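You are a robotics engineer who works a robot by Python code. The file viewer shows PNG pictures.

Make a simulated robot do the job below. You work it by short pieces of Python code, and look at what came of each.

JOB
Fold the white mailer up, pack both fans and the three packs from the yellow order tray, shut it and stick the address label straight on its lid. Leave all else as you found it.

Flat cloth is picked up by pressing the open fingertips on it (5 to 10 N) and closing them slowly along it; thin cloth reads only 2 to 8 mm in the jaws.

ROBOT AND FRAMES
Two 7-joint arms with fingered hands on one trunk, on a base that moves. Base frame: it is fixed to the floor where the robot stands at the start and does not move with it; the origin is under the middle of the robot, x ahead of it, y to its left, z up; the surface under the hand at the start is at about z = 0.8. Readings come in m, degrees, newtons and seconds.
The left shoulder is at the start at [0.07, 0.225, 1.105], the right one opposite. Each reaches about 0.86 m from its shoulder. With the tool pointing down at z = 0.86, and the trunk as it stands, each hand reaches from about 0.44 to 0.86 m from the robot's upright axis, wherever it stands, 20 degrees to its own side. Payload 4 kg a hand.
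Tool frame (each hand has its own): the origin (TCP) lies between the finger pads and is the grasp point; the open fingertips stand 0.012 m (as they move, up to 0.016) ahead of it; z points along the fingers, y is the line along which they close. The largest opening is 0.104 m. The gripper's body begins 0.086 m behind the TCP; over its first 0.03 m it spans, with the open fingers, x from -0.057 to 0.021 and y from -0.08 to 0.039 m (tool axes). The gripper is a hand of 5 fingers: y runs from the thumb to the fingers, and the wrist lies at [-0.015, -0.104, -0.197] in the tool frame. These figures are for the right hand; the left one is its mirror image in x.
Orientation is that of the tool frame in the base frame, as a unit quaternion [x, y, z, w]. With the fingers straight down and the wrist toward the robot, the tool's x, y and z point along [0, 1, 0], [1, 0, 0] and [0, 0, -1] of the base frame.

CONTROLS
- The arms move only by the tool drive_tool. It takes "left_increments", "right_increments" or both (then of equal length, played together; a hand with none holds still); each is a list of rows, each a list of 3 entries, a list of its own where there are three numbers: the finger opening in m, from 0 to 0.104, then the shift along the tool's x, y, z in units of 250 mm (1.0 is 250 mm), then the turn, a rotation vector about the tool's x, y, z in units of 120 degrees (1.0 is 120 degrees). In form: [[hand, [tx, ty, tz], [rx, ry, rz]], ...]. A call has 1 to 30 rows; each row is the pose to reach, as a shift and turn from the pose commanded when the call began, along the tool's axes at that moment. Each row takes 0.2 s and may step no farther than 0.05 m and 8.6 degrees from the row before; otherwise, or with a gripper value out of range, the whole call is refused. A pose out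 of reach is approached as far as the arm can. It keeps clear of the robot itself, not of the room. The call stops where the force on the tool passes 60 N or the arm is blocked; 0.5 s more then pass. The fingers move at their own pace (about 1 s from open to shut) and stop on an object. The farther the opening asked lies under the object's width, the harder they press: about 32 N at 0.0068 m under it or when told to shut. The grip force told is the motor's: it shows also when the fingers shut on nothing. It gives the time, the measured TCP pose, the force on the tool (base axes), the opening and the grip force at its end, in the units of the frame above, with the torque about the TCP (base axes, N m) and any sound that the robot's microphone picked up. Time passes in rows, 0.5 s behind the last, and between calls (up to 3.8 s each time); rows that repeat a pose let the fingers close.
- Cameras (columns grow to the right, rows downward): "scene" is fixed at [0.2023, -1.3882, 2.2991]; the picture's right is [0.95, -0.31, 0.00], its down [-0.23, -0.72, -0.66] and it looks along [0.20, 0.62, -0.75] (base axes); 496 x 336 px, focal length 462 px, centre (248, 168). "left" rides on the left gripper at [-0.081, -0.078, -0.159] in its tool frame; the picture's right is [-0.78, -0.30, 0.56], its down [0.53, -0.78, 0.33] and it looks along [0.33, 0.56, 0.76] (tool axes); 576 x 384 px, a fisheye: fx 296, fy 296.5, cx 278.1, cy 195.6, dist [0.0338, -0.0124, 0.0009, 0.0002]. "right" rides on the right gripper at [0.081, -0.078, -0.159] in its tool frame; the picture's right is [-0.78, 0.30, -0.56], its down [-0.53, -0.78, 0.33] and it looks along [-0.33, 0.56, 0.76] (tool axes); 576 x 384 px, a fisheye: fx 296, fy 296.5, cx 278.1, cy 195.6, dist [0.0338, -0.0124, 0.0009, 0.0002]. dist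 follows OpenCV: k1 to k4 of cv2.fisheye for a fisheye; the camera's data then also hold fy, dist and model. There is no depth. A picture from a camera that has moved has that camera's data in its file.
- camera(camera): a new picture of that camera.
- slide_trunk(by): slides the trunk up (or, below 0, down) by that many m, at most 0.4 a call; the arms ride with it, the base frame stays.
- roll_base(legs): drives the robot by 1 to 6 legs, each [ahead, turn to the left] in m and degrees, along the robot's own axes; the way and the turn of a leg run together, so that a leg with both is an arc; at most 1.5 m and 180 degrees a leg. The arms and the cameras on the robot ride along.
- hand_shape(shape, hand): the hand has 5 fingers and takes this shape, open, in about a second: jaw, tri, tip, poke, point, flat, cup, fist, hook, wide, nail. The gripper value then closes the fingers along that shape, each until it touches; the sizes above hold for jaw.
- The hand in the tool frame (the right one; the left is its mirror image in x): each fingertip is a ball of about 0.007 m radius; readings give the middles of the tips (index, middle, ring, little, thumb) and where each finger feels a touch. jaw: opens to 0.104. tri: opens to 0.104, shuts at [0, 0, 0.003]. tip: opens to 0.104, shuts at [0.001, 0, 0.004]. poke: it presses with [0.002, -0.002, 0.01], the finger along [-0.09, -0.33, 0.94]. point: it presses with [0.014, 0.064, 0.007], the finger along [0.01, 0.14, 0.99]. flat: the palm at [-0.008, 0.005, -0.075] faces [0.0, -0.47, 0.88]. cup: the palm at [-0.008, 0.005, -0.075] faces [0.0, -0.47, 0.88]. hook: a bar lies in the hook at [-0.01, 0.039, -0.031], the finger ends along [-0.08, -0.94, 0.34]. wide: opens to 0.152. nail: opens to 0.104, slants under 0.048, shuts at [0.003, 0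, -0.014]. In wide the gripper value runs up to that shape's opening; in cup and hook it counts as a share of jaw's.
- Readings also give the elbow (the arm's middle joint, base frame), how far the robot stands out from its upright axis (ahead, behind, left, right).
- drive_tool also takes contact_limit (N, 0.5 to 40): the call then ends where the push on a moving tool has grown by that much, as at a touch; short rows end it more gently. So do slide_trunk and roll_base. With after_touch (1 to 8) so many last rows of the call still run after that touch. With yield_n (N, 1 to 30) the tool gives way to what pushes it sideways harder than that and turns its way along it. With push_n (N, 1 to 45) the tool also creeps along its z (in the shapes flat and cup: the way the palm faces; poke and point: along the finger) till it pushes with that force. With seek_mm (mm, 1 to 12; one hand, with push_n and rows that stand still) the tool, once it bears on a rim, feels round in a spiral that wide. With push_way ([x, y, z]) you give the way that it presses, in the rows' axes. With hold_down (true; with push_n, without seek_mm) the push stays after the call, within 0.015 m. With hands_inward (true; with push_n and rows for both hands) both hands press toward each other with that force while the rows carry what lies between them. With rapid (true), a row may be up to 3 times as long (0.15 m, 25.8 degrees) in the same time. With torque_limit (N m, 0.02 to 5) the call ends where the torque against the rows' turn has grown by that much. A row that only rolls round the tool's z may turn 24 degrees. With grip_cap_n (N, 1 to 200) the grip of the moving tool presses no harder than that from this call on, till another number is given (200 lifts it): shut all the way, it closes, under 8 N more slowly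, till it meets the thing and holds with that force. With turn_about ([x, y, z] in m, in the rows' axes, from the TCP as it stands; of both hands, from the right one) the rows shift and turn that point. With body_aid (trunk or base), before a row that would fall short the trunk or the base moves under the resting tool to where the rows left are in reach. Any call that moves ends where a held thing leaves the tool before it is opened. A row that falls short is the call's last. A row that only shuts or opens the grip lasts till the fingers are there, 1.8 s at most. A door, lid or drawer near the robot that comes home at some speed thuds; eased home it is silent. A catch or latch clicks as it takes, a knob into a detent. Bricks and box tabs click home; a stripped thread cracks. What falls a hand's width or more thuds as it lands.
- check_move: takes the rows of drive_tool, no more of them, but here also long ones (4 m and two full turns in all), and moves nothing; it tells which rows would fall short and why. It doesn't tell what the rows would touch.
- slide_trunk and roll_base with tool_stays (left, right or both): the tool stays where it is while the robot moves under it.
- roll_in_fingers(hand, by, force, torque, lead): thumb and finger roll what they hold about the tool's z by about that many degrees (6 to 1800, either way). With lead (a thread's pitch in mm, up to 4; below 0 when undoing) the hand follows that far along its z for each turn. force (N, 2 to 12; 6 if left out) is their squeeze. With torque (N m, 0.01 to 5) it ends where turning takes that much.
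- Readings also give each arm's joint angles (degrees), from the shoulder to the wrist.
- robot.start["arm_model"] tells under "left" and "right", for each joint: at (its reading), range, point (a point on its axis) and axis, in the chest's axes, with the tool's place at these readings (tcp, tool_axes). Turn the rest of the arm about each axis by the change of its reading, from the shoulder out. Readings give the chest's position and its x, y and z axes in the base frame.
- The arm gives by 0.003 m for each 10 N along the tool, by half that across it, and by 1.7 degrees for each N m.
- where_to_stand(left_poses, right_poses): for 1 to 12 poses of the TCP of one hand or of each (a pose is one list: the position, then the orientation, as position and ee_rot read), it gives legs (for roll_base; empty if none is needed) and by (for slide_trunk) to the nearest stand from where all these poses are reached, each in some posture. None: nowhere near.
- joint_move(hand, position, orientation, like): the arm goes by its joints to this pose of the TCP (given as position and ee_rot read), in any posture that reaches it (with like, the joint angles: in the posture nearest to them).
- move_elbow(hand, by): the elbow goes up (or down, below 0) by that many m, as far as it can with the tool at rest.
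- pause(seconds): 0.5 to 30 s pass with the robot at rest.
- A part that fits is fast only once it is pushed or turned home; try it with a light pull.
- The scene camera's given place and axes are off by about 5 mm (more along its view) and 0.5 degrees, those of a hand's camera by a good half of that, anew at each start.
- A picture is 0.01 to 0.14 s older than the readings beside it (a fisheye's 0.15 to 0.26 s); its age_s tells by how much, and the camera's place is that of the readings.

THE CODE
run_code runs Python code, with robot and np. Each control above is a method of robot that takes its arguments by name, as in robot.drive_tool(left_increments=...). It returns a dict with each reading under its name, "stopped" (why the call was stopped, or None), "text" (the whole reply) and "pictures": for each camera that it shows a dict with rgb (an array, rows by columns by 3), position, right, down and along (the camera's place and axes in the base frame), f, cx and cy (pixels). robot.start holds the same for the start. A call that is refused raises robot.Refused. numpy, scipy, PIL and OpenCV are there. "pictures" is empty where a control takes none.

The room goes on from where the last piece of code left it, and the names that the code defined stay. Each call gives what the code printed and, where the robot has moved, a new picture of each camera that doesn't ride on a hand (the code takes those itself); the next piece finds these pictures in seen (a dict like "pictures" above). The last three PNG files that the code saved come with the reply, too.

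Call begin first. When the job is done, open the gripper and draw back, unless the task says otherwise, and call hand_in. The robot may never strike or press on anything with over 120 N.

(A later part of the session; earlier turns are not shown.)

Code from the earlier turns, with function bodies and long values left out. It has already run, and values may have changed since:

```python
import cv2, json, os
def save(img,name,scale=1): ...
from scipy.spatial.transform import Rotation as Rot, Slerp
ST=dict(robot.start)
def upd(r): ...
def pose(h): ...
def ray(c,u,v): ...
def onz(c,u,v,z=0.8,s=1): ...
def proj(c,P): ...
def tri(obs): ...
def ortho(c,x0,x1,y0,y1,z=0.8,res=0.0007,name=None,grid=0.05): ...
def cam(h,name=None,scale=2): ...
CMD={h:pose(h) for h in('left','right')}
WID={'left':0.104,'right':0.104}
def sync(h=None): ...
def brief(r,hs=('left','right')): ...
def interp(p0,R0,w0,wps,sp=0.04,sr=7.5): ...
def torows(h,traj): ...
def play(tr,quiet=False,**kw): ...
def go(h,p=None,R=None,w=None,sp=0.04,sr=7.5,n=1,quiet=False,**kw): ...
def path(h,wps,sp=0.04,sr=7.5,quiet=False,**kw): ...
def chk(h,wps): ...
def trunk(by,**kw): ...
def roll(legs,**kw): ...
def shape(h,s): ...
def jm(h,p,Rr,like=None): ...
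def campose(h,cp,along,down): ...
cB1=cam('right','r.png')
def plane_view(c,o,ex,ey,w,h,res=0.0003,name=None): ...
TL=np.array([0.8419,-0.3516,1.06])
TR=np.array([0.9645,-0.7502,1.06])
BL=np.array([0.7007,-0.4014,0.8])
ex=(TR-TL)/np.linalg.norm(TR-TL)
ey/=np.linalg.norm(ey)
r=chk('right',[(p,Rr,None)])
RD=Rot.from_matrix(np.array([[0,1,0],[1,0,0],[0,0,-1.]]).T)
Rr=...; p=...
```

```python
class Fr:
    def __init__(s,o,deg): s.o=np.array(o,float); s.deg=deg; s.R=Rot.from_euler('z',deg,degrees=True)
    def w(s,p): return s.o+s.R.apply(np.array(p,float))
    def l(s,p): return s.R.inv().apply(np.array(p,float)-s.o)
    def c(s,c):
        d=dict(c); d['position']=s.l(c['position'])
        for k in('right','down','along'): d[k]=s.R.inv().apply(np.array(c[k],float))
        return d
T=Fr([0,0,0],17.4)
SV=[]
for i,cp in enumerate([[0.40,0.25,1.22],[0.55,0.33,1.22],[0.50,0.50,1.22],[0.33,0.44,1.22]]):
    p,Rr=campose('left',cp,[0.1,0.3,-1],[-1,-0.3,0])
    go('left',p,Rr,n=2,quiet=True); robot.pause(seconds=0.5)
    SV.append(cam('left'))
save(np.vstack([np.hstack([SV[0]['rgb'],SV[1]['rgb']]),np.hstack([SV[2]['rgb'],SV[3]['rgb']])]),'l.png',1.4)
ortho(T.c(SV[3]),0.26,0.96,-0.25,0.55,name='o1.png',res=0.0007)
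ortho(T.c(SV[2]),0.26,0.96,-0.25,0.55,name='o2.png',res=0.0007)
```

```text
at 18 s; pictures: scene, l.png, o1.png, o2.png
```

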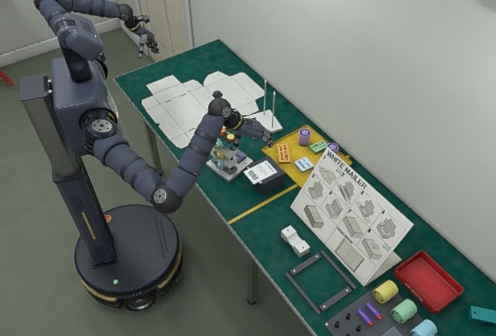

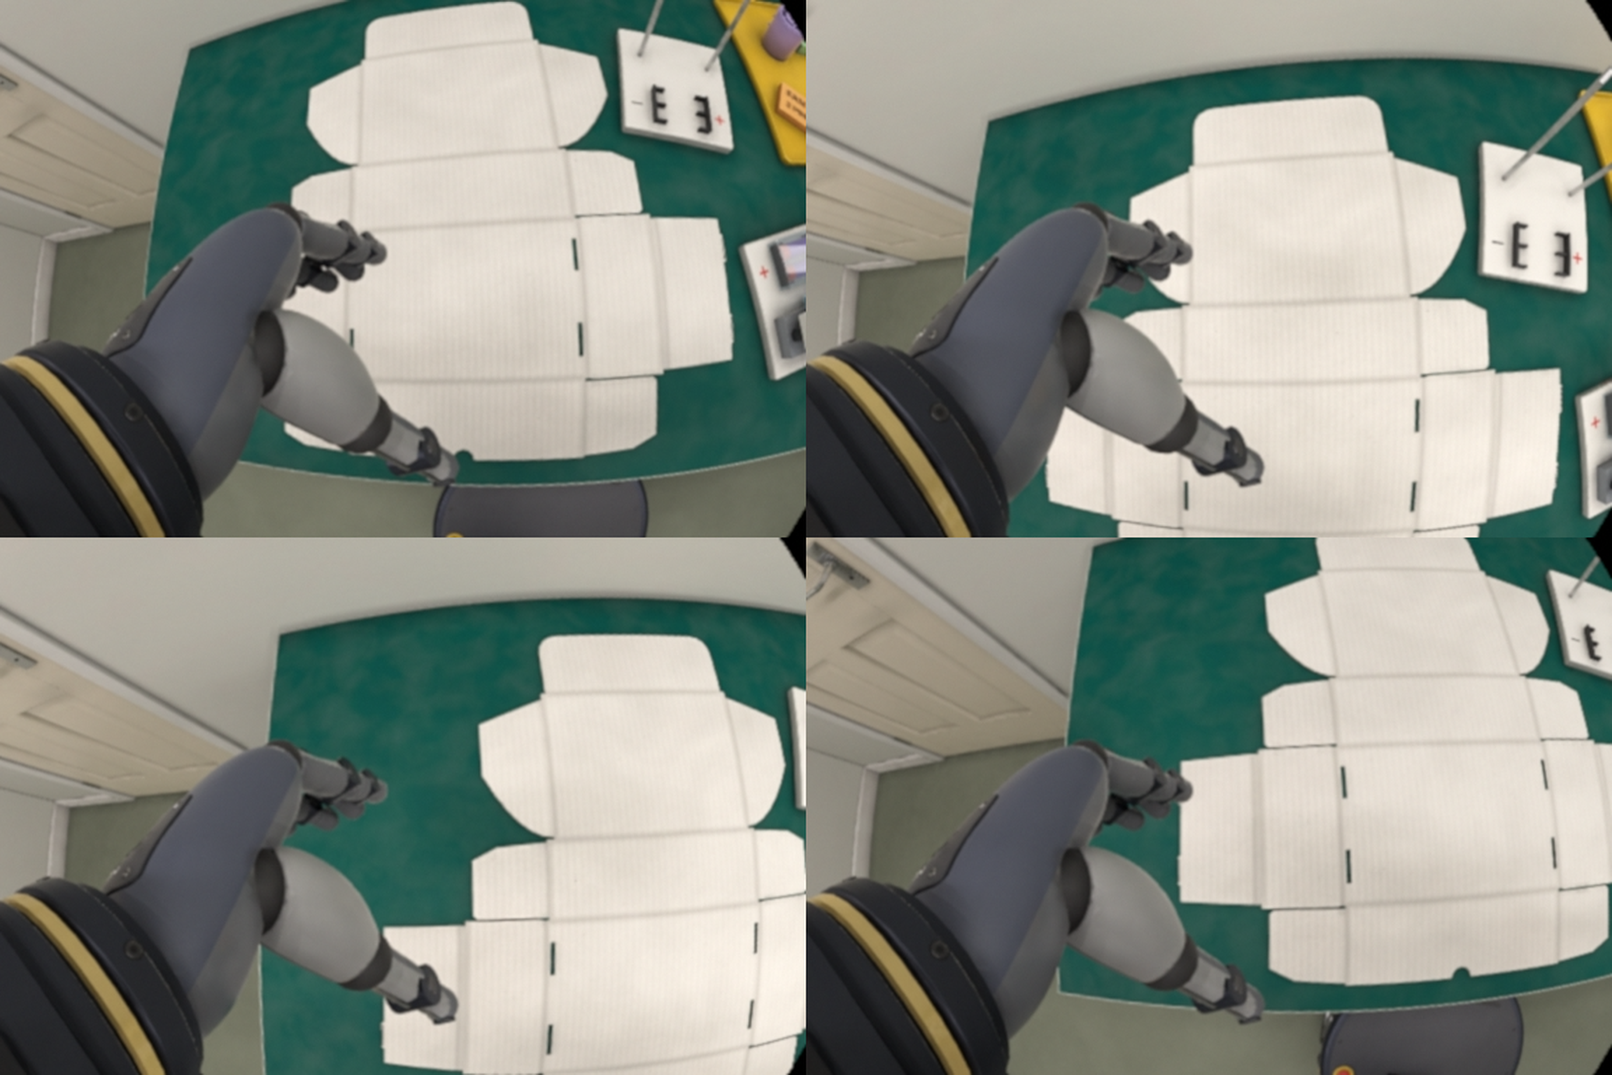

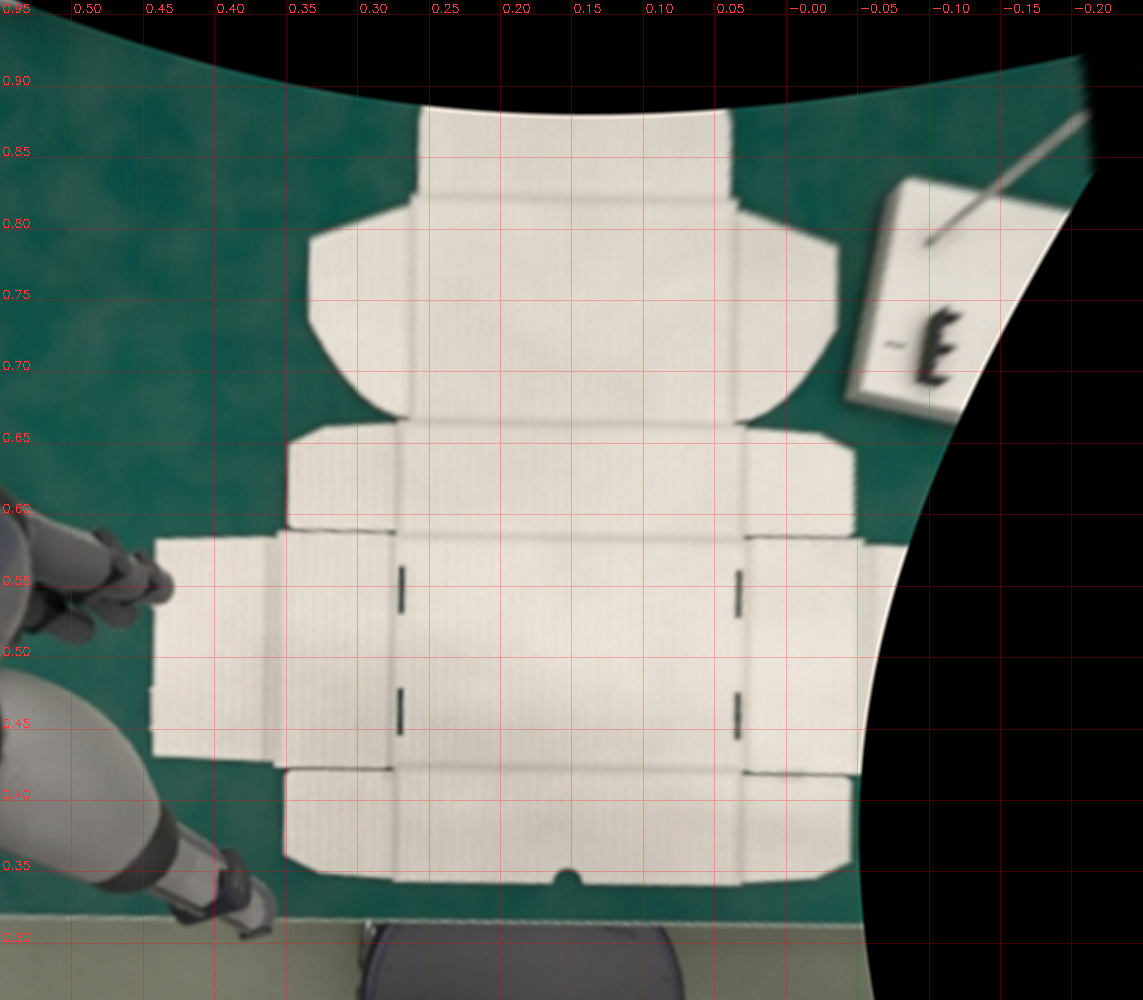

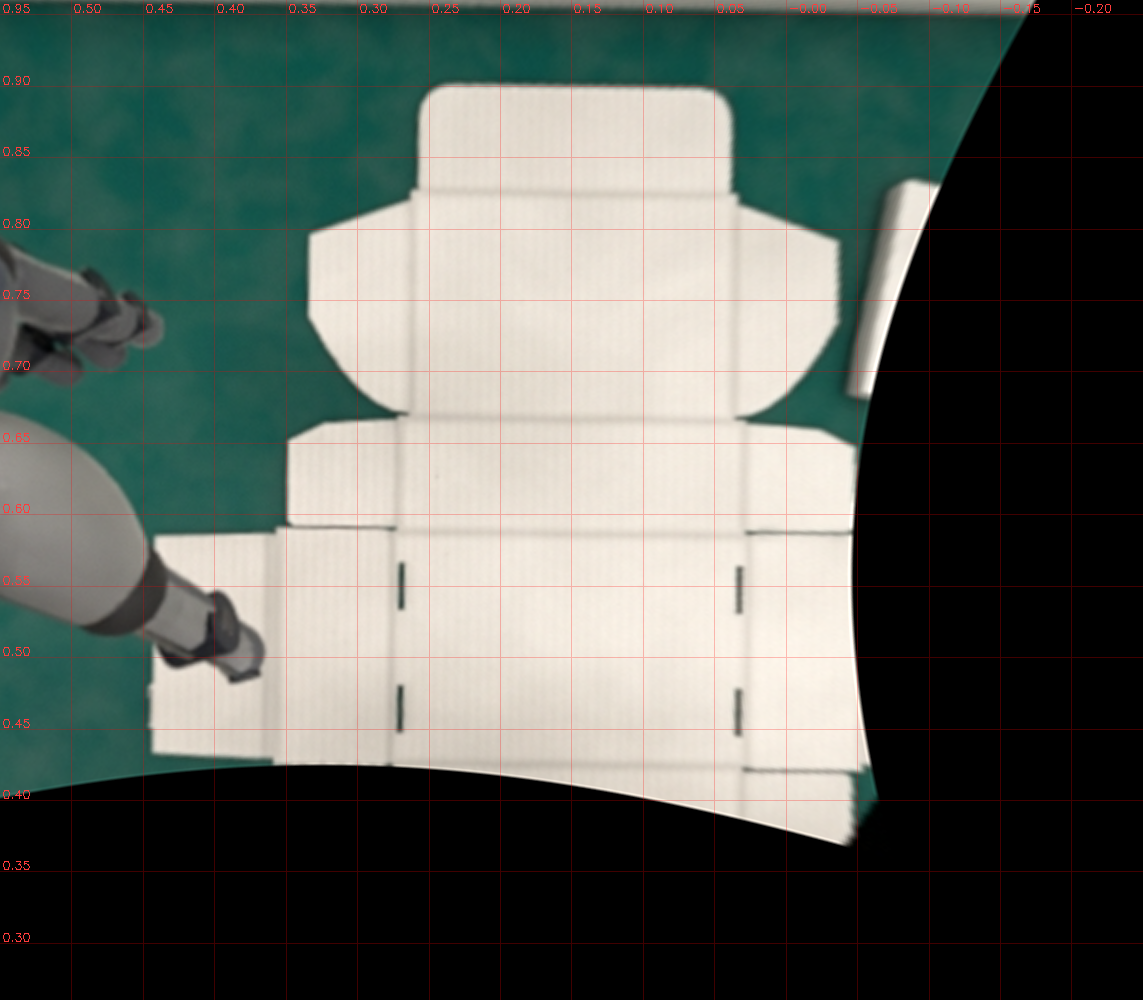

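```python
go('left',[0.5,0.3,1.17],RD,quiet=True)
go('right',[0.5,-0.25,1.17],RD,quiet=True)
x,y,hd=ST['robot x, y, heading']; tgt=T.w([-0.07,0.17,0]); d=tgt[:2]-np.array([x,y])
a=np.degrees(np.arctan2(-d[1],-d[0])); print(a,np.linalg.norm(d))
roll([[0,float(a-hd)],[-float(np.linalg.norm(d)),0],[0,float(16.8-a)]])
print(T.l([*ST['robot x, y, heading'][:2],0]),ST['chest position'],ST['chest axes'])
```

```text
-49.43212466856284 0.18441462546227425
t=28.3 stopped=None
  left p=[0.2669 0.5734 1.1713] F=[-0.2, -0.4, -0.3] M=[0.03, -0.02, 0.0] w=0.1033 g=0.0
  right p=[0.4348 0.0513 1.1712] F=[-0.2, -0.9, 0.0] M=[0.0, -0.01, 0.0] w=0.1036 g=0.1
[-0.1154, 0.1334, 17.5]
[-0.0702  0.1618  0.    ] [-0.1165, 0.1361, 1.2281] [[0.9528, 0.3035, -0.0002], [-0.3035, 0.9528, 0.0004], [0.0003, -0.0004, 1.0]]
at 28 s; pictures: scene
```

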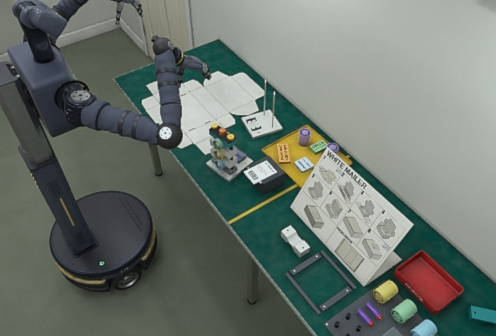

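```python
M=Fr(T.w([0.504,0.152,0.8]),16.8)
AM=robot.start['arm_model']
def chest():
    return np.array(ST['chest position']),Rot.from_matrix(np.array(ST['chest axes']).T)
def fk(h,q):
    m=AM[h]; Rr=np.eye(3); t=np.zeros(3); pts=[];axs=[]
    for i in range(7):
        a=np.array(m['axis'][i]);a=a/np.linalg.norm(a);pt=np.array(m['point'][i])
        pts.append(Rr@pt+t);axs.append(Rr@a)
        Ri=Rot.from_rotvec(a*np.radians(q[i]-m['at'][i])).as_matrix()
        t=Rr@(pt-Ri@pt)+t; Rr=Rr@Ri
    return Rr@np.array(m['tcp'])+t, Rr@np.array(m['tool_axes']).T, np.array(pts),np.array(axs)
def armpts(h,q=None):
    q=ST[h+'_joint angles'] if q is None else q
    cp,cR=chest(); p,Rm,pts,_=fk(h,q)
    return M.l(cp+cR.apply(np.vstack([pts[[1,3,5]],p])))
for h in('left','right'):
    print(armpts(h),M.l(pose(h)[0]))
def ori(z,y):
    z=np.array(z,float);z/=np.linalg.norm(z);y=np.array(y,float);y-=z*(y@z);y/=np.linalg.norm(y)
    return Rot.from_matrix(np.stack([np.cross(y,z),y,z],1))
def Mp(h): p,Rr=pose(h); return M.l(p),M.R.inv()*Rr
def Mc(h): p,Rr=CMD[h]; return M.l(p),M.R.inv()*Rr
def toW(wps): return [((None if w[0] is None else M.w(w[0])),(None if w[1] is None else M.R*w[1]))+tuple(w[2:]) for w in wps]
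def brief(r,hs=('left','right')):
    out='t=%.1f stopped=%s'%(r['time_s'],r['stopped'])
    for h in hs:
        out+='\n  %s pM=%s FM=%s MM=%s w=%.4f g=%.1f q=%s'%(h,M.l(r[h+'_position']),M.R.inv().apply(r[h+'_force']).round(1),M.R.inv().apply(r[h+'_moment']).round(2),r[h+'_width'],r[h+'_finger_force'],np.round(r[h+'_joint angles']).astype(int))
    known=('time_s','left_','right_','trunk travel','robot x','stands out','chest ','left joints allow','right joints allow')
    for l in r['text'].split('\n'):
        if not l.startswith(known) or 'touch' in l or 'mean' in l: out+='\n  > '+l
    print(out)
def mgo(h,p=None,R=None,w=None,n=1,**kw): return path(h,toW([(p,R,w,n)]),**kw)
def mpath(h,wps,**kw): return path(h,toW(wps),**kw)
def mchk(h,wps):
    tr=interp(*CMD[h],WID[h],toW(wps),10,170)
    r=robot.check_move(**{h+'_increments':torows(h,tr)}); t=[l for l in r['text'].split('\n') if 'fingertips at' not in l]; print(h,' | '.join(t)); return 'every row' in r['text']
def mboth(wl,wr,sp=0.04,sr=7.5,**kw):
    return play({'left':interp(*CMD['left'],WID['left'],toW(wl),sp,sr),'right':interp(*CMD['right'],WID['right'],toW(wr),sp,sr)},**kw)
DOWN=ori([0,0,-1],[1,0,0])
trunk(-0.08)
pl,Rl=campose('left',[-0.27,0.17,0.13],[0.8,0.0,-0.6],[0,0,-1]); print(pl,Rl.as_matrix())
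mchk('left',[(pl,Rl,None)])
```

```text
[[-0.5082  0.2327  0.4283]
 [-0.3402  0.5121  0.3734]
 [-0.1873  0.3269  0.5705]
 [-0.0829  0.3135  0.3731]] [-0.0811  0.3145  0.3713]
[[-0.5014 -0.2172  0.4281]
 [-0.3    -0.4772  0.3941]
 [-0.1771 -0.2513  0.5685]
 [-0.0724 -0.2352  0.3715]] [-0.0713 -0.2338  0.3712]
t=29.8 stopped=None
  left pM=[-0.0801  0.3142  0.2927] FM=[-0.2  0.9  0.3] MM=[ 0.01 -0.02  0.  ] w=0.1033 g=0.1 q=[  67   59  -32  118   67 -104   42]
  right pM=[-0.0717 -0.2347  0.2917] FM=[ 0.6  0.3 -0.5] MM=[0.01 0.01 0.03] w=0.1036 g=0.0 q=[  76   55  -44  120   67 -103   51]
[-0.1384  0.1661 -0.0114] [[-0.0547  0.9104  0.4102]
 [ 0.7755  0.2975 -0.5569]
 [-0.629   0.2876 -0.7222]]
left every row is in reach
at 30 s; pictures: scene
```

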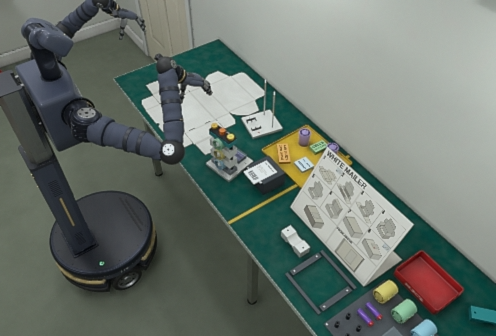

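```python
pl,Rl=campose('left',[-0.22,0.22,0.15],[0.9,0.05,-0.25],[0,0,-1]); print(pl,Rl.as_matrix())
ok=mchk('left',[(pl,Rl,None)])
print(pl+Rl.apply(np.array(ST['left_fingertips'])))
if ok:
    mgo('left',pl+[0,0,0.1],Rl,quiet=True); mgo('left',pl,Rl); robot.pause(seconds=0.5)
    SV.append(cam('left','l.png'))
```

```text
[-0.0459  0.2257  0.0663] [[ 0.135   0.7253  0.675 ]
 [ 0.7842  0.3382 -0.5203]
 [-0.6057  0.5996 -0.5231]]
left every row is in reach
[[-0.0024  0.2394  0.1039]
 [ 0.0011  0.2525  0.093 ]
 [ 0.0024  0.2678  0.085 ]
 [-0.0113  0.289   0.0841]
 [-0.0884  0.2049  0.0305]]
t=33.0 stopped=None
  left pM=[-0.0493  0.2255  0.0665] FM=[-0.   0.3  0.8] MM=[-0.04  0.01  0.03] w=0.1033 g=0.1 q=[-12  34 -10 118 -13 -15  80]
at 33 s; pictures: scene, l.png
```

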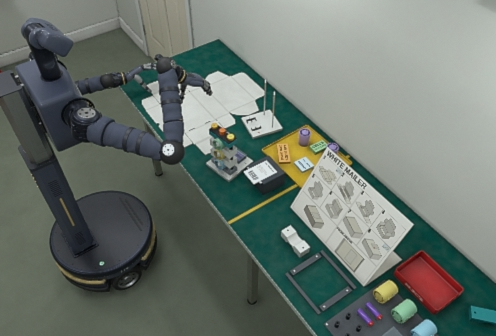

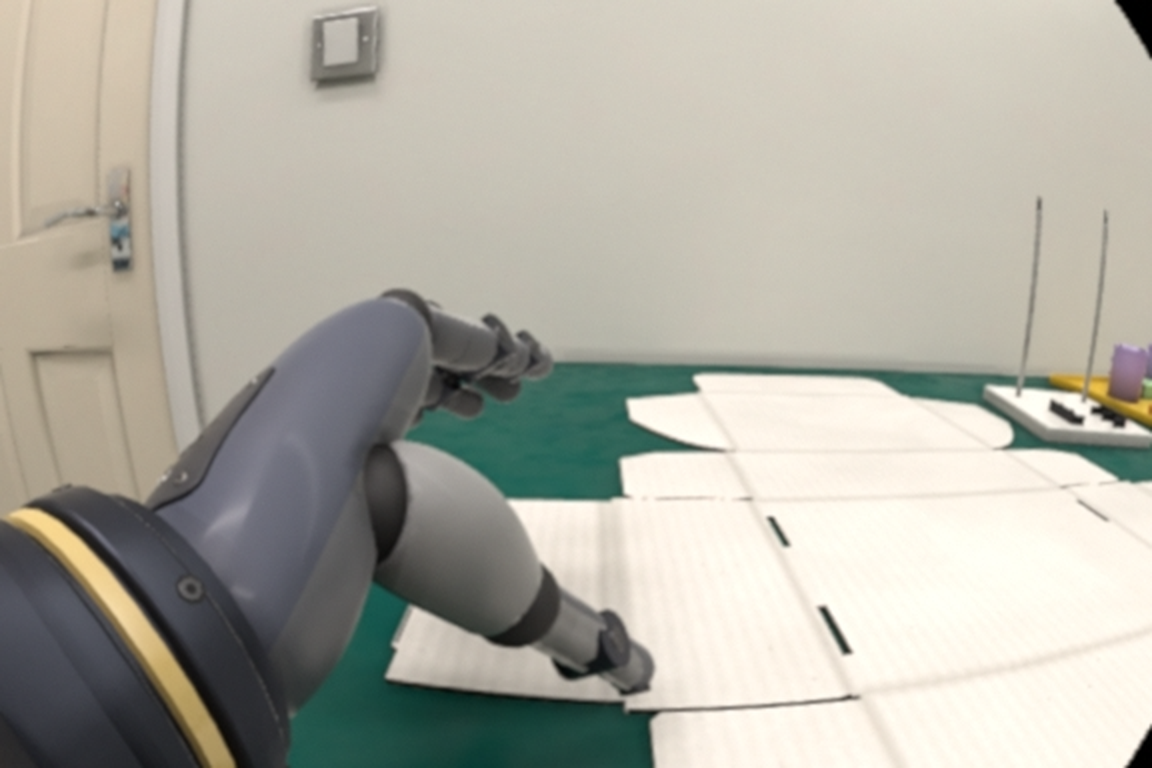

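```python
a=ortho(M.c(SV[4]),-0.19,0.43,-0.33,0.33,z=0.002,res=0.0006,name='o1.png')
b=ortho(M.c(SV[3]),-0.19,0.43,-0.33,0.33,z=0.002,res=0.0006,name='o2.png')
c=ortho(M.c(SV[0]),-0.19,0.43,-0.33,0.33,z=0.002,res=0.0006,name='o3.png')
```

```text
at 33 s; pictures: o1.png, o2.png, o3.png
```

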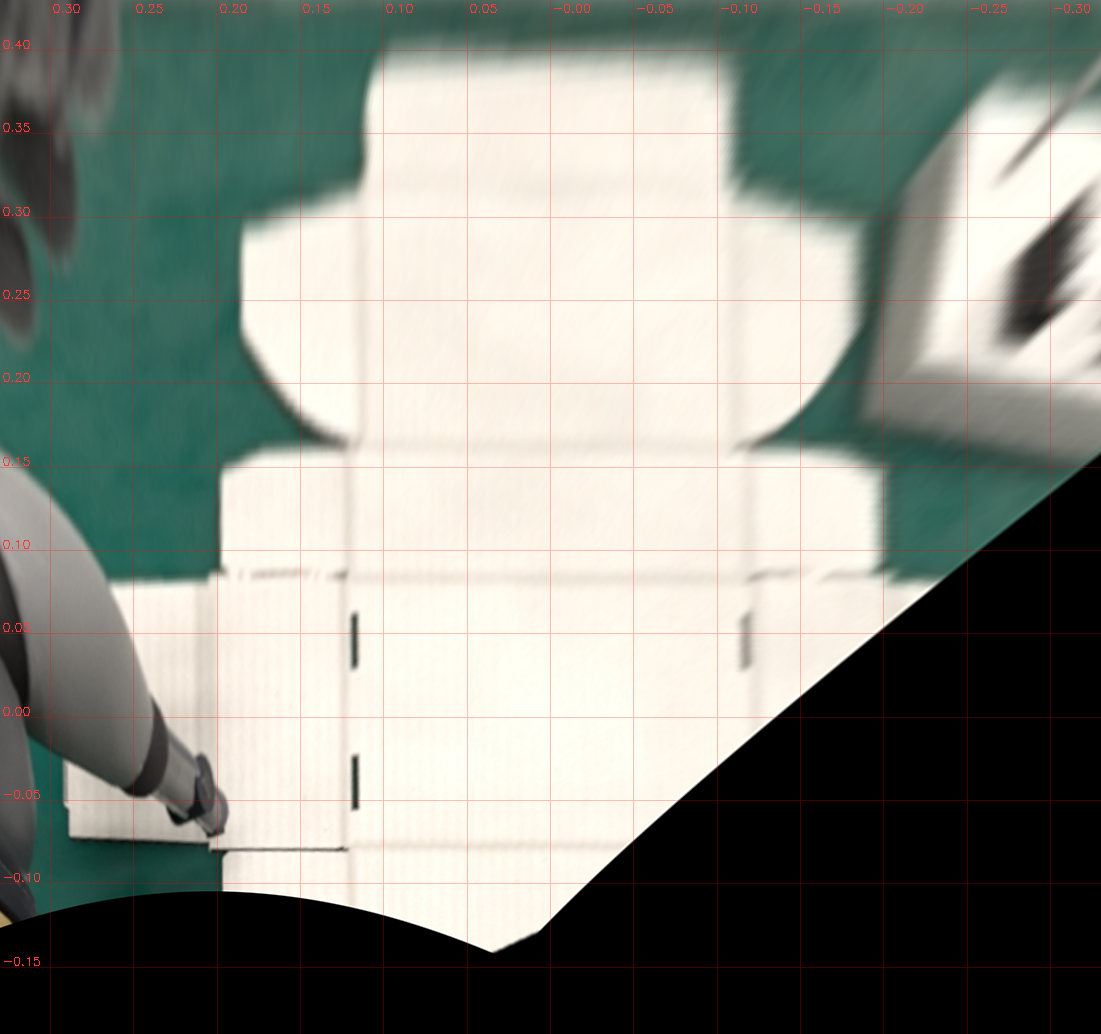

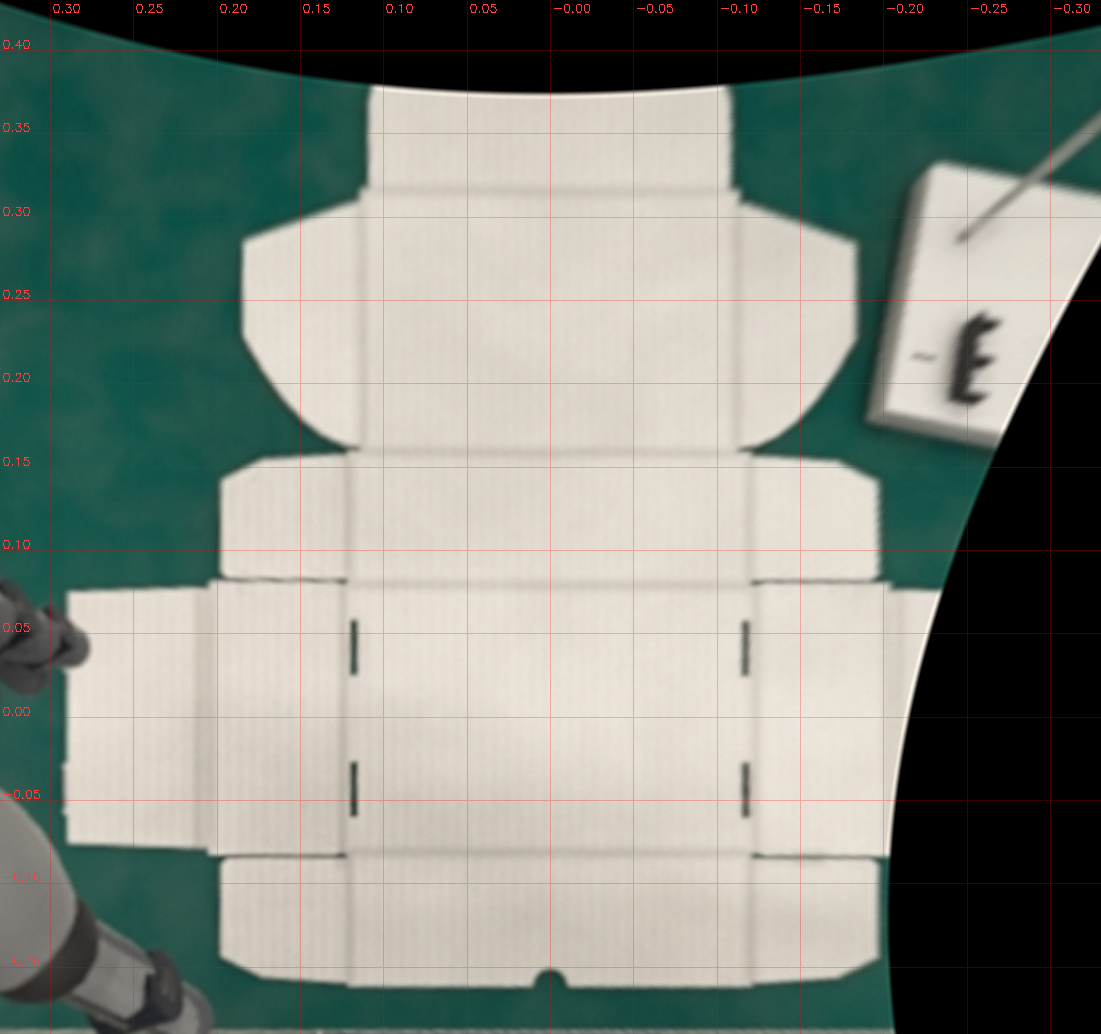

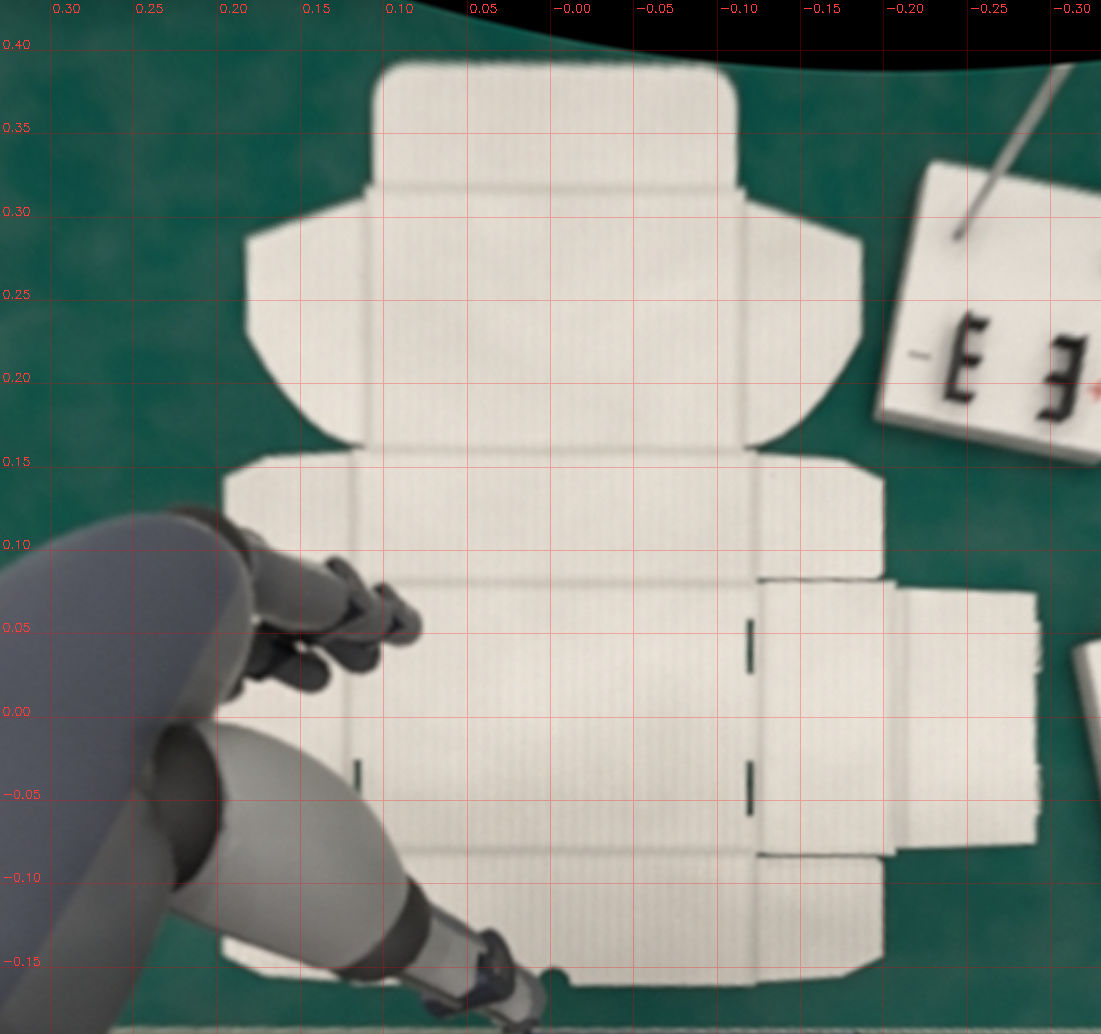

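```python
mgo('left',pl+[-0.03,-0.03,0.08],Rl,quiet=True)
mgo('right',[-0.02,-0.02,0.12],ori([0,0,-1],[0.6,0.8,0]))
ims=[]
def crop(c,P,half=70,s=4):
    u,v=proj(c,P)[0]; u=int(u);v=int(v)
    im=np.pad(c['rgb'],((half,half),(half,half),(0,0)))
    u=np.clip(u,0,575);v=np.clip(v,0,383)
    return cv2.resize(im[v:v+2*half,u:u+2*half],None,fx=s,fy=s,interpolation=cv2.INTER_CUBIC)
shape('right','nail')
for w in (0.06,0.04,0.02,0.004):
    r=mgo('right',w=w,n=4,quiet=True); print(w,r['right_width'],r['right_fingertips'])
    c=cam('left'); c2=cam('right'); ims.append(np.vstack([crop(c,pose('right')[0]+[0,0,0.02],70,3),crop(c2,pose('right')[0],70,3)]))
save(np.hstack(ims),'a.png'); save(c['rgb'],'l.png',2)
```

```text
t=37.0 stopped=None
  right pM=[-0.0199 -0.0187  0.1199] FM=[-1.3 -0.1  0.7] MM=[0.01 0.02 0.01] w=0.1036 g=0.0 q=[ 63  30 -59 100  64 -73   7]
right nail [[0.0001, 0.058, 0.0021], [-0.0085, -0.0023, -0.0449], [-0.0267, -0.0075, -0.0488], [-0.0369, -0.0091, -0.0556], [0.0002, -0.0585, 0.0025]] 0.0983
0.06 0.0598 [[0.0, 0.036, -0.0054], [-0.009, -0.0019, -0.0476], [-0.025, -0.0078, -0.0554], [-0.0359, -0.0073, -0.0621], [0.0001, -0.0379, -0.0061]]
0.04 0.0409 [[0.0015, 0.0266, -0.0135], [-0.009, -0.0037, -0.0466], [-0.0248, -0.0074, -0.0546], [-0.037, -0.0083, -0.0607], [0.0, -0.0281, -0.0151]]
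0.02 0.0192 [[0.0031, 0.017, -0.0133], [-0.009, -0.0037, -0.0466], [-0.0248, -0.0074, -0.0546], [-0.0369, -0.0082, -0.0622], [0.0026, -0.0174, -0.0148]]
0.004 0.0045 [[0.004, 0.0094, -0.0143], [-0.009, -0.0037, -0.0466], [-0.0248, -0.0074, -0.0546], [-0.0362, -0.0074, -0.062], [0.0027, -0.0102, -0.0147]]
at 45 s; pictures: scene, a.png, l.png
```

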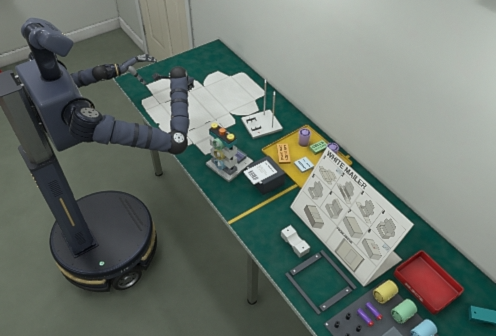

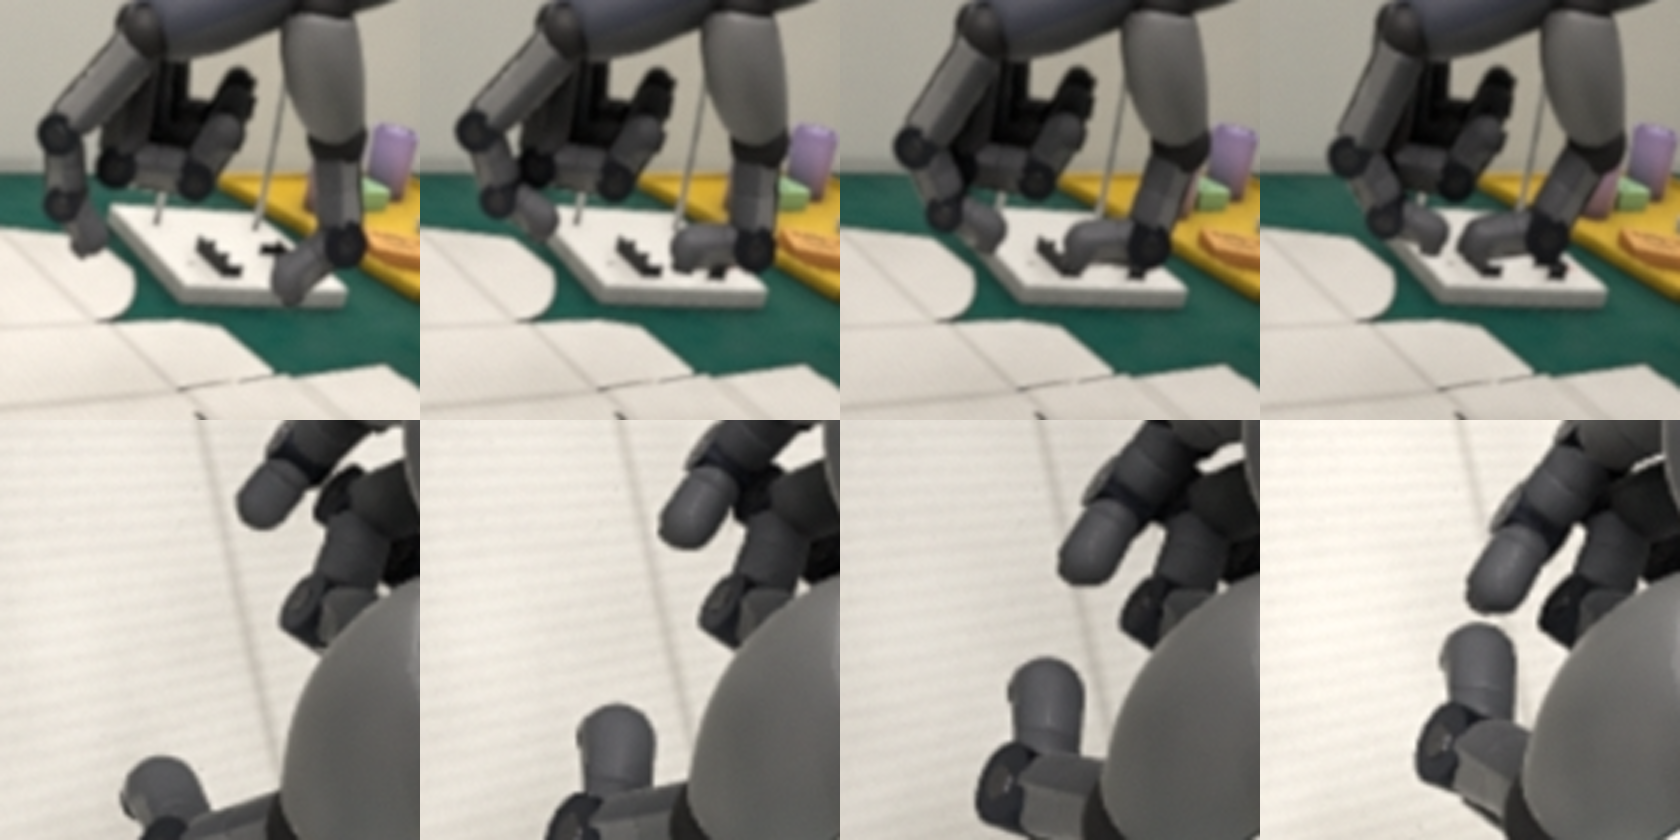

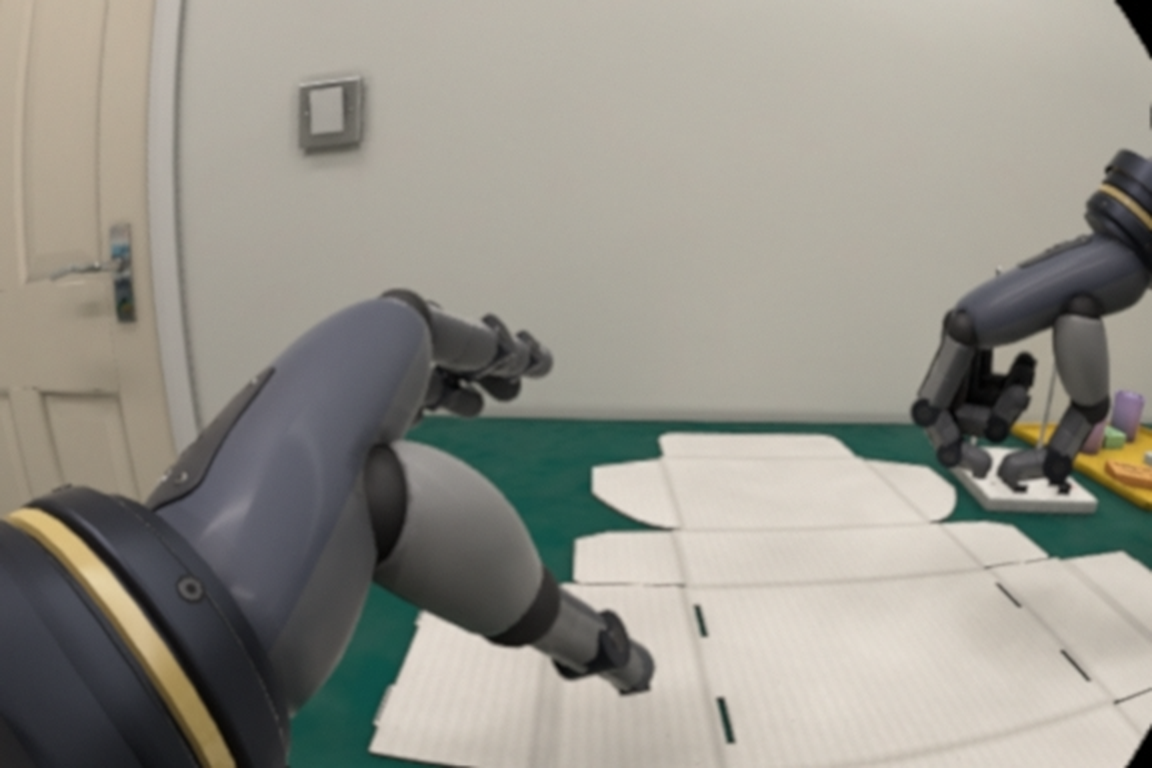

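```python
RHOLD_L=ori([0,0,-1],[0.35,-0.94,0])
mgo('right',[-0.13,-0.08,0.10],DOWN,w=0.045,quiet=True)
mchk('left',[([-0.02,0.12,0.15],RHOLD_L,None),([0.02,0.07,0.03],RHOLD_L,None)])
mpath('left',[([-0.02,0.12,0.15],RHOLD_L,0.05),([0.02,0.07,0.03],RHOLD_L,0.05)])
print(ST['left_fingertips'])
r=mgo('left',[0.02,0.07,0.0],sp=0.003,contact_limit=3)
print(r['text'])
def tips(h): p,Rr=Mp(h); return p+Rr.apply(np.array(ST[h+'_fingertips']))
print(tips('left'))
```

```text
left every row is in reach
  dev left [-0.0036  0.0025 -0.0029] 0.1 deg
t=50.8 stopped=None
  left pM=[0.0173 0.0735 0.0271] FM=[-0.   0.3 -1. ] MM=[0.   0.   0.01] w=0.0500 g=0.1 q=[ 68  30 -77  79  89 -55 -29]
[[-0.006, 0.0319, 0.0035], [0.0111, 0.0323, 0.0039], [0.0273, 0.0334, 0.0007], [0.0421, 0.035, -0.0121], [0.0002, -0.0331, 0.0019]]
  dev left [-0.0013  0.0016  0.0155] 0.1 deg
t=52.6 stopped=stopped in row 7 (left hand): the force on the tool changed by as much as was asked; the commanded pose now lies on the row's line, as far along as the tool got
  left pM=[0.0192 0.072  0.0155] FM=[-0.2 -0.4  0.6] MM=[-0.05  0.    0.  ] w=0.0501 g=0.0 q=[ 67  29 -77  78  88 -54 -30]
  > left_touch: [-, [0.0074, 0.0309, 0.0117], -, -, -]
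  > stopped in row 7 (left hand): the force on the tool changed by as much as was asked; the commanded pose now lies on the row's line, as far along as the tool got
time_s: 52.6
left_position: [0.4331, 0.3702, 0.8155]
left_ee_rot: [0.948, 0.32, 0.0, 0.001]
left_force: [-0.1, -0.5, 0.6]
left_moment: [-0.05, -0.01, 0.0]
left_width: 0.0501
left_finger_force: 0.0
left_shape: jaw
left_fingertips: [[-0.006, 0.0319, 0.0035], [0.0111, 0.0323, 0.0039], [0.0273, 0.0334, 0.0007], [0.0421, 0.035, -0.0121], [0.0002, -0.0331, 0.0019]]
left_touch: [-, [0.0074, 0.0309, 0.0117], -, -, -]
left_joint angles: [67.2, 29.4, -77.1, 77.5, 88.2, -53.7, -30.2]
left_elbow: [0.1042, 0.5948, 1.0355]
right_position: [0.3314, 0.1816, 0.8981]
right_ee_rot: [0.596, 0.803, 0.0, 0.0]
right_force: [-0.5, -0.2, 0.5]
right_moment: [0.01, -0.02, 0.02]
right_width: 0.0442
right_finger_force: 0.1
right_shape: nail
right_fingertips: [[0.0011, 0.0296, -0.014], [-0.009, -0.0037, -0.0466], [-0.0248, -0.0074, -0.0546], [-0.0362, -0.0074, -0.062], [0.0011, -0.0294, -0.0151]]
right_joint angles: [53.0, 34.0, -62.9, 132.4, 30.6, -106.4, 74.2]
right_elbow: [0.2932, -0.147, 0.9841]
left joints allow a turn about the tool's z of: [70.0, -190.0]
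trunk travel left (down, up): [-0.642, 0.298]
robot x, y, heading: [-0.1154, 0.1334, 17.4]
stands out: [0.661, 0.27, 0.445, 0.469]
chest position: [-0.1173, 0.1368, 1.146]
chest axes: [[0.953, 0.3029, 0.0], [-0.3029, 0.953, 0.0], [0.0, 0.0, 1.0]]
stopped in row 7 (left hand): the force on the tool changed by as much as was asked; the commanded pose now lies on the row's line, as far along as the tool got
[[0.0248 0.04   0.0121]
 [0.0409 0.0456 0.0117]
 [0.0565 0.0502 0.0148]
 [0.0709 0.0539 0.0276]
 [0.0078 0.103  0.0135]]
at 53 s; pictures: scene
```

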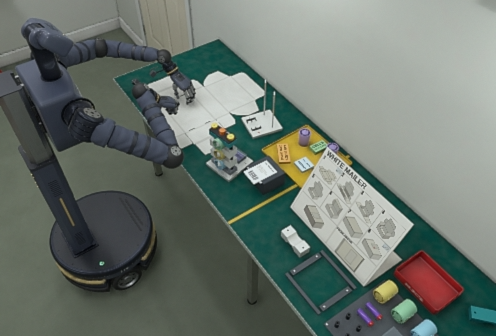

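```python
def path(h,wps,sp=0.04,sr=7.5,quiet=False,settle=None,**kw):
    t=interp(*CMD[h],WID[h],wps,sp,sr)
    if settle is None: settle=0 if 'contact_limit' in kw else 2
    return play({h:t+[t[-1]]*settle},quiet,**kw)
def hold(h,N=8,n=6,**kw):
    r=upd(robot.drive_tool(**{h+'_increments':[[WID[h],[0,0,0],[0,0,0]]]*n},push_n=N,hold_down=True,**kw)); sync(h); brief(r,(h,)); return r
hold('left',8)
RN=Rot.from_euler('y',-4,degrees=True)*DOWN
print(RN.as_matrix())
def at(Rr,tp,P): return np.array(P,float)-Rr.apply(tp)
TH=np.array([0.0011,-0.0294,-0.0151])
mgo('right',at(RN,TH,[-0.175,-0.05,0.025]),RN)
r=mgo('right',at(RN,TH,[-0.175,-0.05,0.0]),RN,sp=0.002,contact_limit=2.5)
print(tips('right'))
c=cam('right','r.png'); c2=cam('left','l.png')
```

```text
t=54.2 stopped=None
  left pM=[0.0188 0.0718 0.0153] FM=[0.5 0.2 9.8] MM=[0.17 0.08 0.04] w=0.0501 g=0.1 q=[ 67  29 -77  77  88 -54 -30]
  > left_mean force: [0.6, 0.48, 6.88]
  > left_touch: [-, [0.0082, 0.0312, 0.0126], -, -, [-0.0047, -0.0373, 0.0123]]
  > right_mean force: [0.23, 0.0, -0.05]
[[ 0.      0.9976  0.0698]
 [ 1.      0.      0.    ]
 [ 0.      0.0698 -0.9976]]
t=56.3 stopped=None
  right pM=[-0.1465 -0.0503  0.0101] FM=[-0.   0.5 -0.2] MM=[ 0.02 -0.03 -0.01] w=0.0445 g=0.1 q=[ 44  32 -76 128  11 -98  80]
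  > left_mean force: [0.05, 0.7, 8.34]
  > left_touch: [[-0.0104, 0.034, 0.0117], [0.0068, 0.0312, 0.012], -, -, [-0.0036, -0.0371, 0.0123]]
  > right_mean force: [0.15, 0.12, -0.16]
  dev right [-0.0021 -0.0029  0.0076] 0.2 deg
t=58.7 stopped=stopped in row 10 (right hand): the force on the tool changed by as much as was asked; the commanded pose now lies on the row's line, as far along as the tool got
  right pM=[-0.1475 -0.0533 -0.0054] FM=[ 0.2 -0.7  0.8] MM=[0.04 0.03 0.01] w=0.0451 g=0.1 q=[ 43  32 -76 127   9 -96  80]
  > left_touch: [-, [0.0079, 0.0311, 0.0118], -, -, [-0.0048, -0.0355, 0.0118]]
  > right_touch: [-, -, -, -, [-0.0021, -0.0285, -0.0066]]
  > stopped in row 10 (right hand): the force on the tool changed by as much as was asked; the commanded pose now lies on the row's line, as far along as the tool got
[[-0.1189 -0.0521  0.0106]
 [-0.1543 -0.0623  0.0408]
 [-0.1585 -0.0781  0.0486]
 [-0.159  -0.0895  0.056 ]
 [-0.1778 -0.0523  0.0077]]
at 59 s; pictures: scene, r.png, l.png
```

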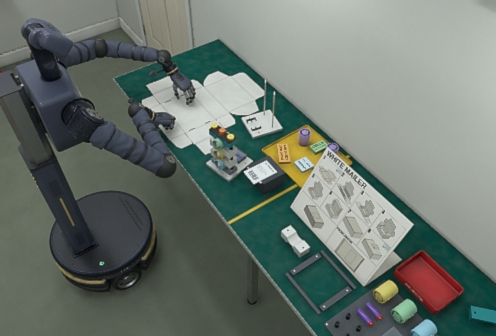

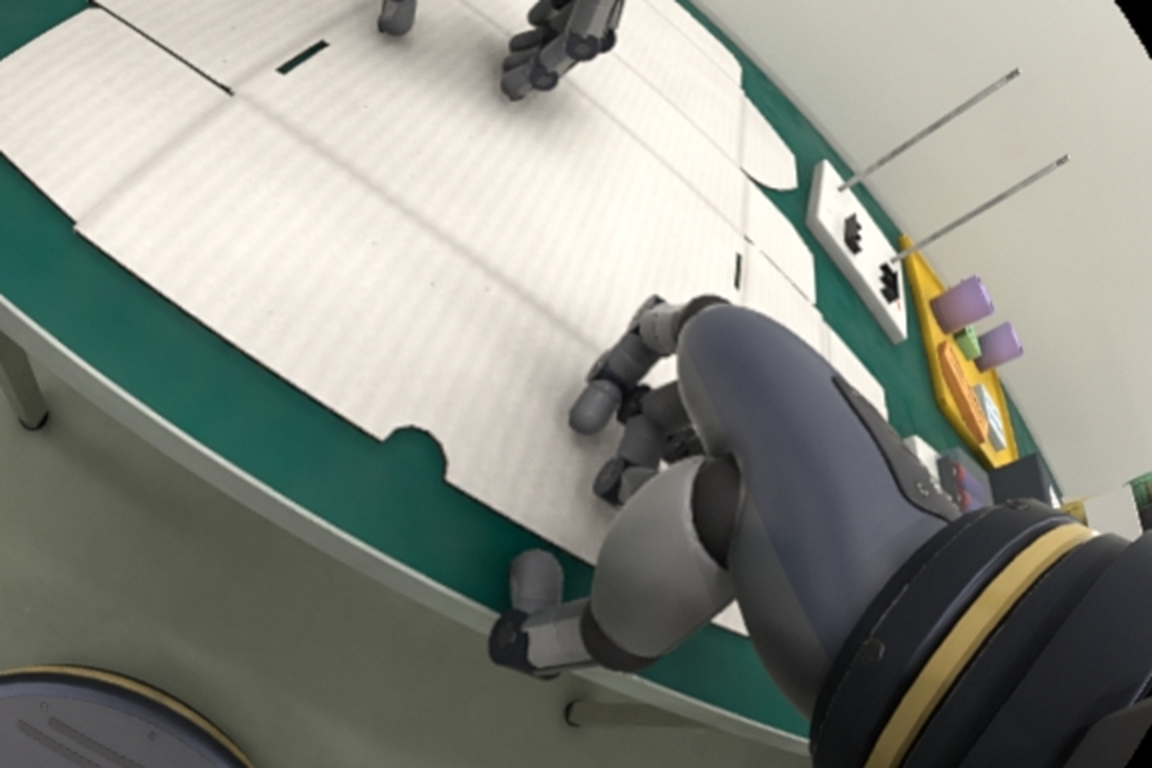

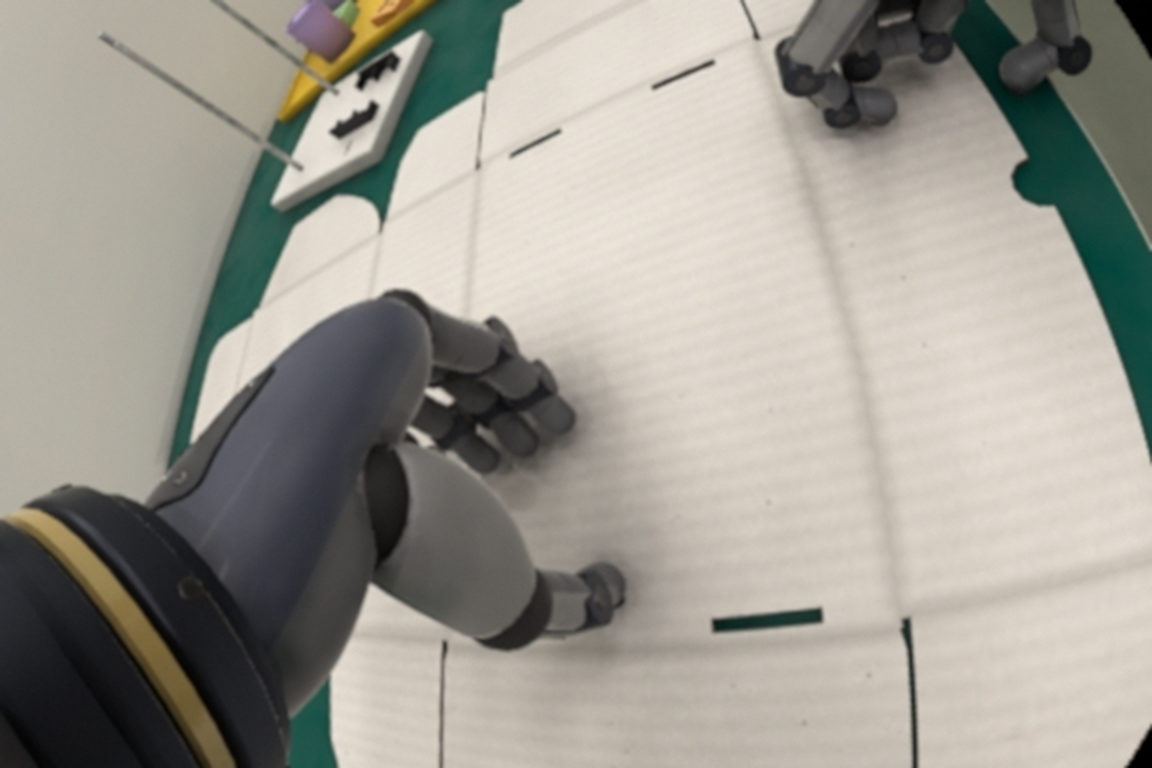

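```python
def mrel(h,d,R=None,w=None,n=1,**kw):
    p,Rr=Mc(h); return mgo(h,p+np.array(d,float),R,w,n,**kw)
ims=[]
for d in (0.007,0.003,0.003):
    mrel('right',[d,0,0],sp=0.0015,push_n=2,settle=1); print(tips('right')[[0,4]])
    c=cam('right'); c2=cam('left'); P=M.w(tips('right')[4])
    ims.append(np.vstack([crop(c,P,50,4),crop(c2,P,50,4)]))
save(np.hstack(ims),'a.png')
```

```text
t=60.3 stopped=None
  right pM=[-0.1398 -0.0511 -0.0051] FM=[-0.9  1.2  1.6] MM=[ 0.    0.04 -0.02] w=0.0452 g=0.0 q=[ 43  32 -76 126  10 -95  79]
  > left_touch: [-, [0.0061, 0.0313, 0.0119], -, -, [-0.0034, -0.0365, 0.0116]]
  > right_touch: [-, -, -, -, [-0.0029, -0.0267, -0.0064]]
[[-0.1112 -0.05    0.0108]
 [-0.1711 -0.0504  0.008 ]]
t=61.1 stopped=None
  right pM=[-0.1377 -0.0508 -0.0044] FM=[-1.1 -0.9  2.8] MM=[0.01 0.07 0.03] w=0.0450 g=0.1 q=[ 43  32 -76 125  10 -95  79]
  > left_touch: [[-0.0099, 0.0339, 0.0121], [0.009, 0.0304, 0.0117], -, -, [-0.0038, -0.0373, 0.0121]]
  > right_touch: [-, -, -, -, [-0.0016, -0.0272, -0.0078]]
[[-0.1091 -0.0496  0.0115]
 [-0.1685 -0.0503  0.0082]]
t=62.1 stopped=None
  right pM=[-0.1346 -0.0517 -0.0046] FM=[-5.8 -0.6  4. ] MM=[-0.02  0.12 -0.01] w=0.0469 g=0.1 q=[ 44  32 -75 125  10 -95  79]
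  > left_touch: [[-0.01, 0.0348, 0.0116], -, -, -, [-0.0036, -0.0373, 0.0121]]
  > right_touch: [-, -, -, -, [-0.0008, -0.0259, -0.0072]]
[[-0.1059 -0.0504  0.0113]
 [-0.1673 -0.0509  0.0075]]
at 62 s; pictures: scene, a.png
```

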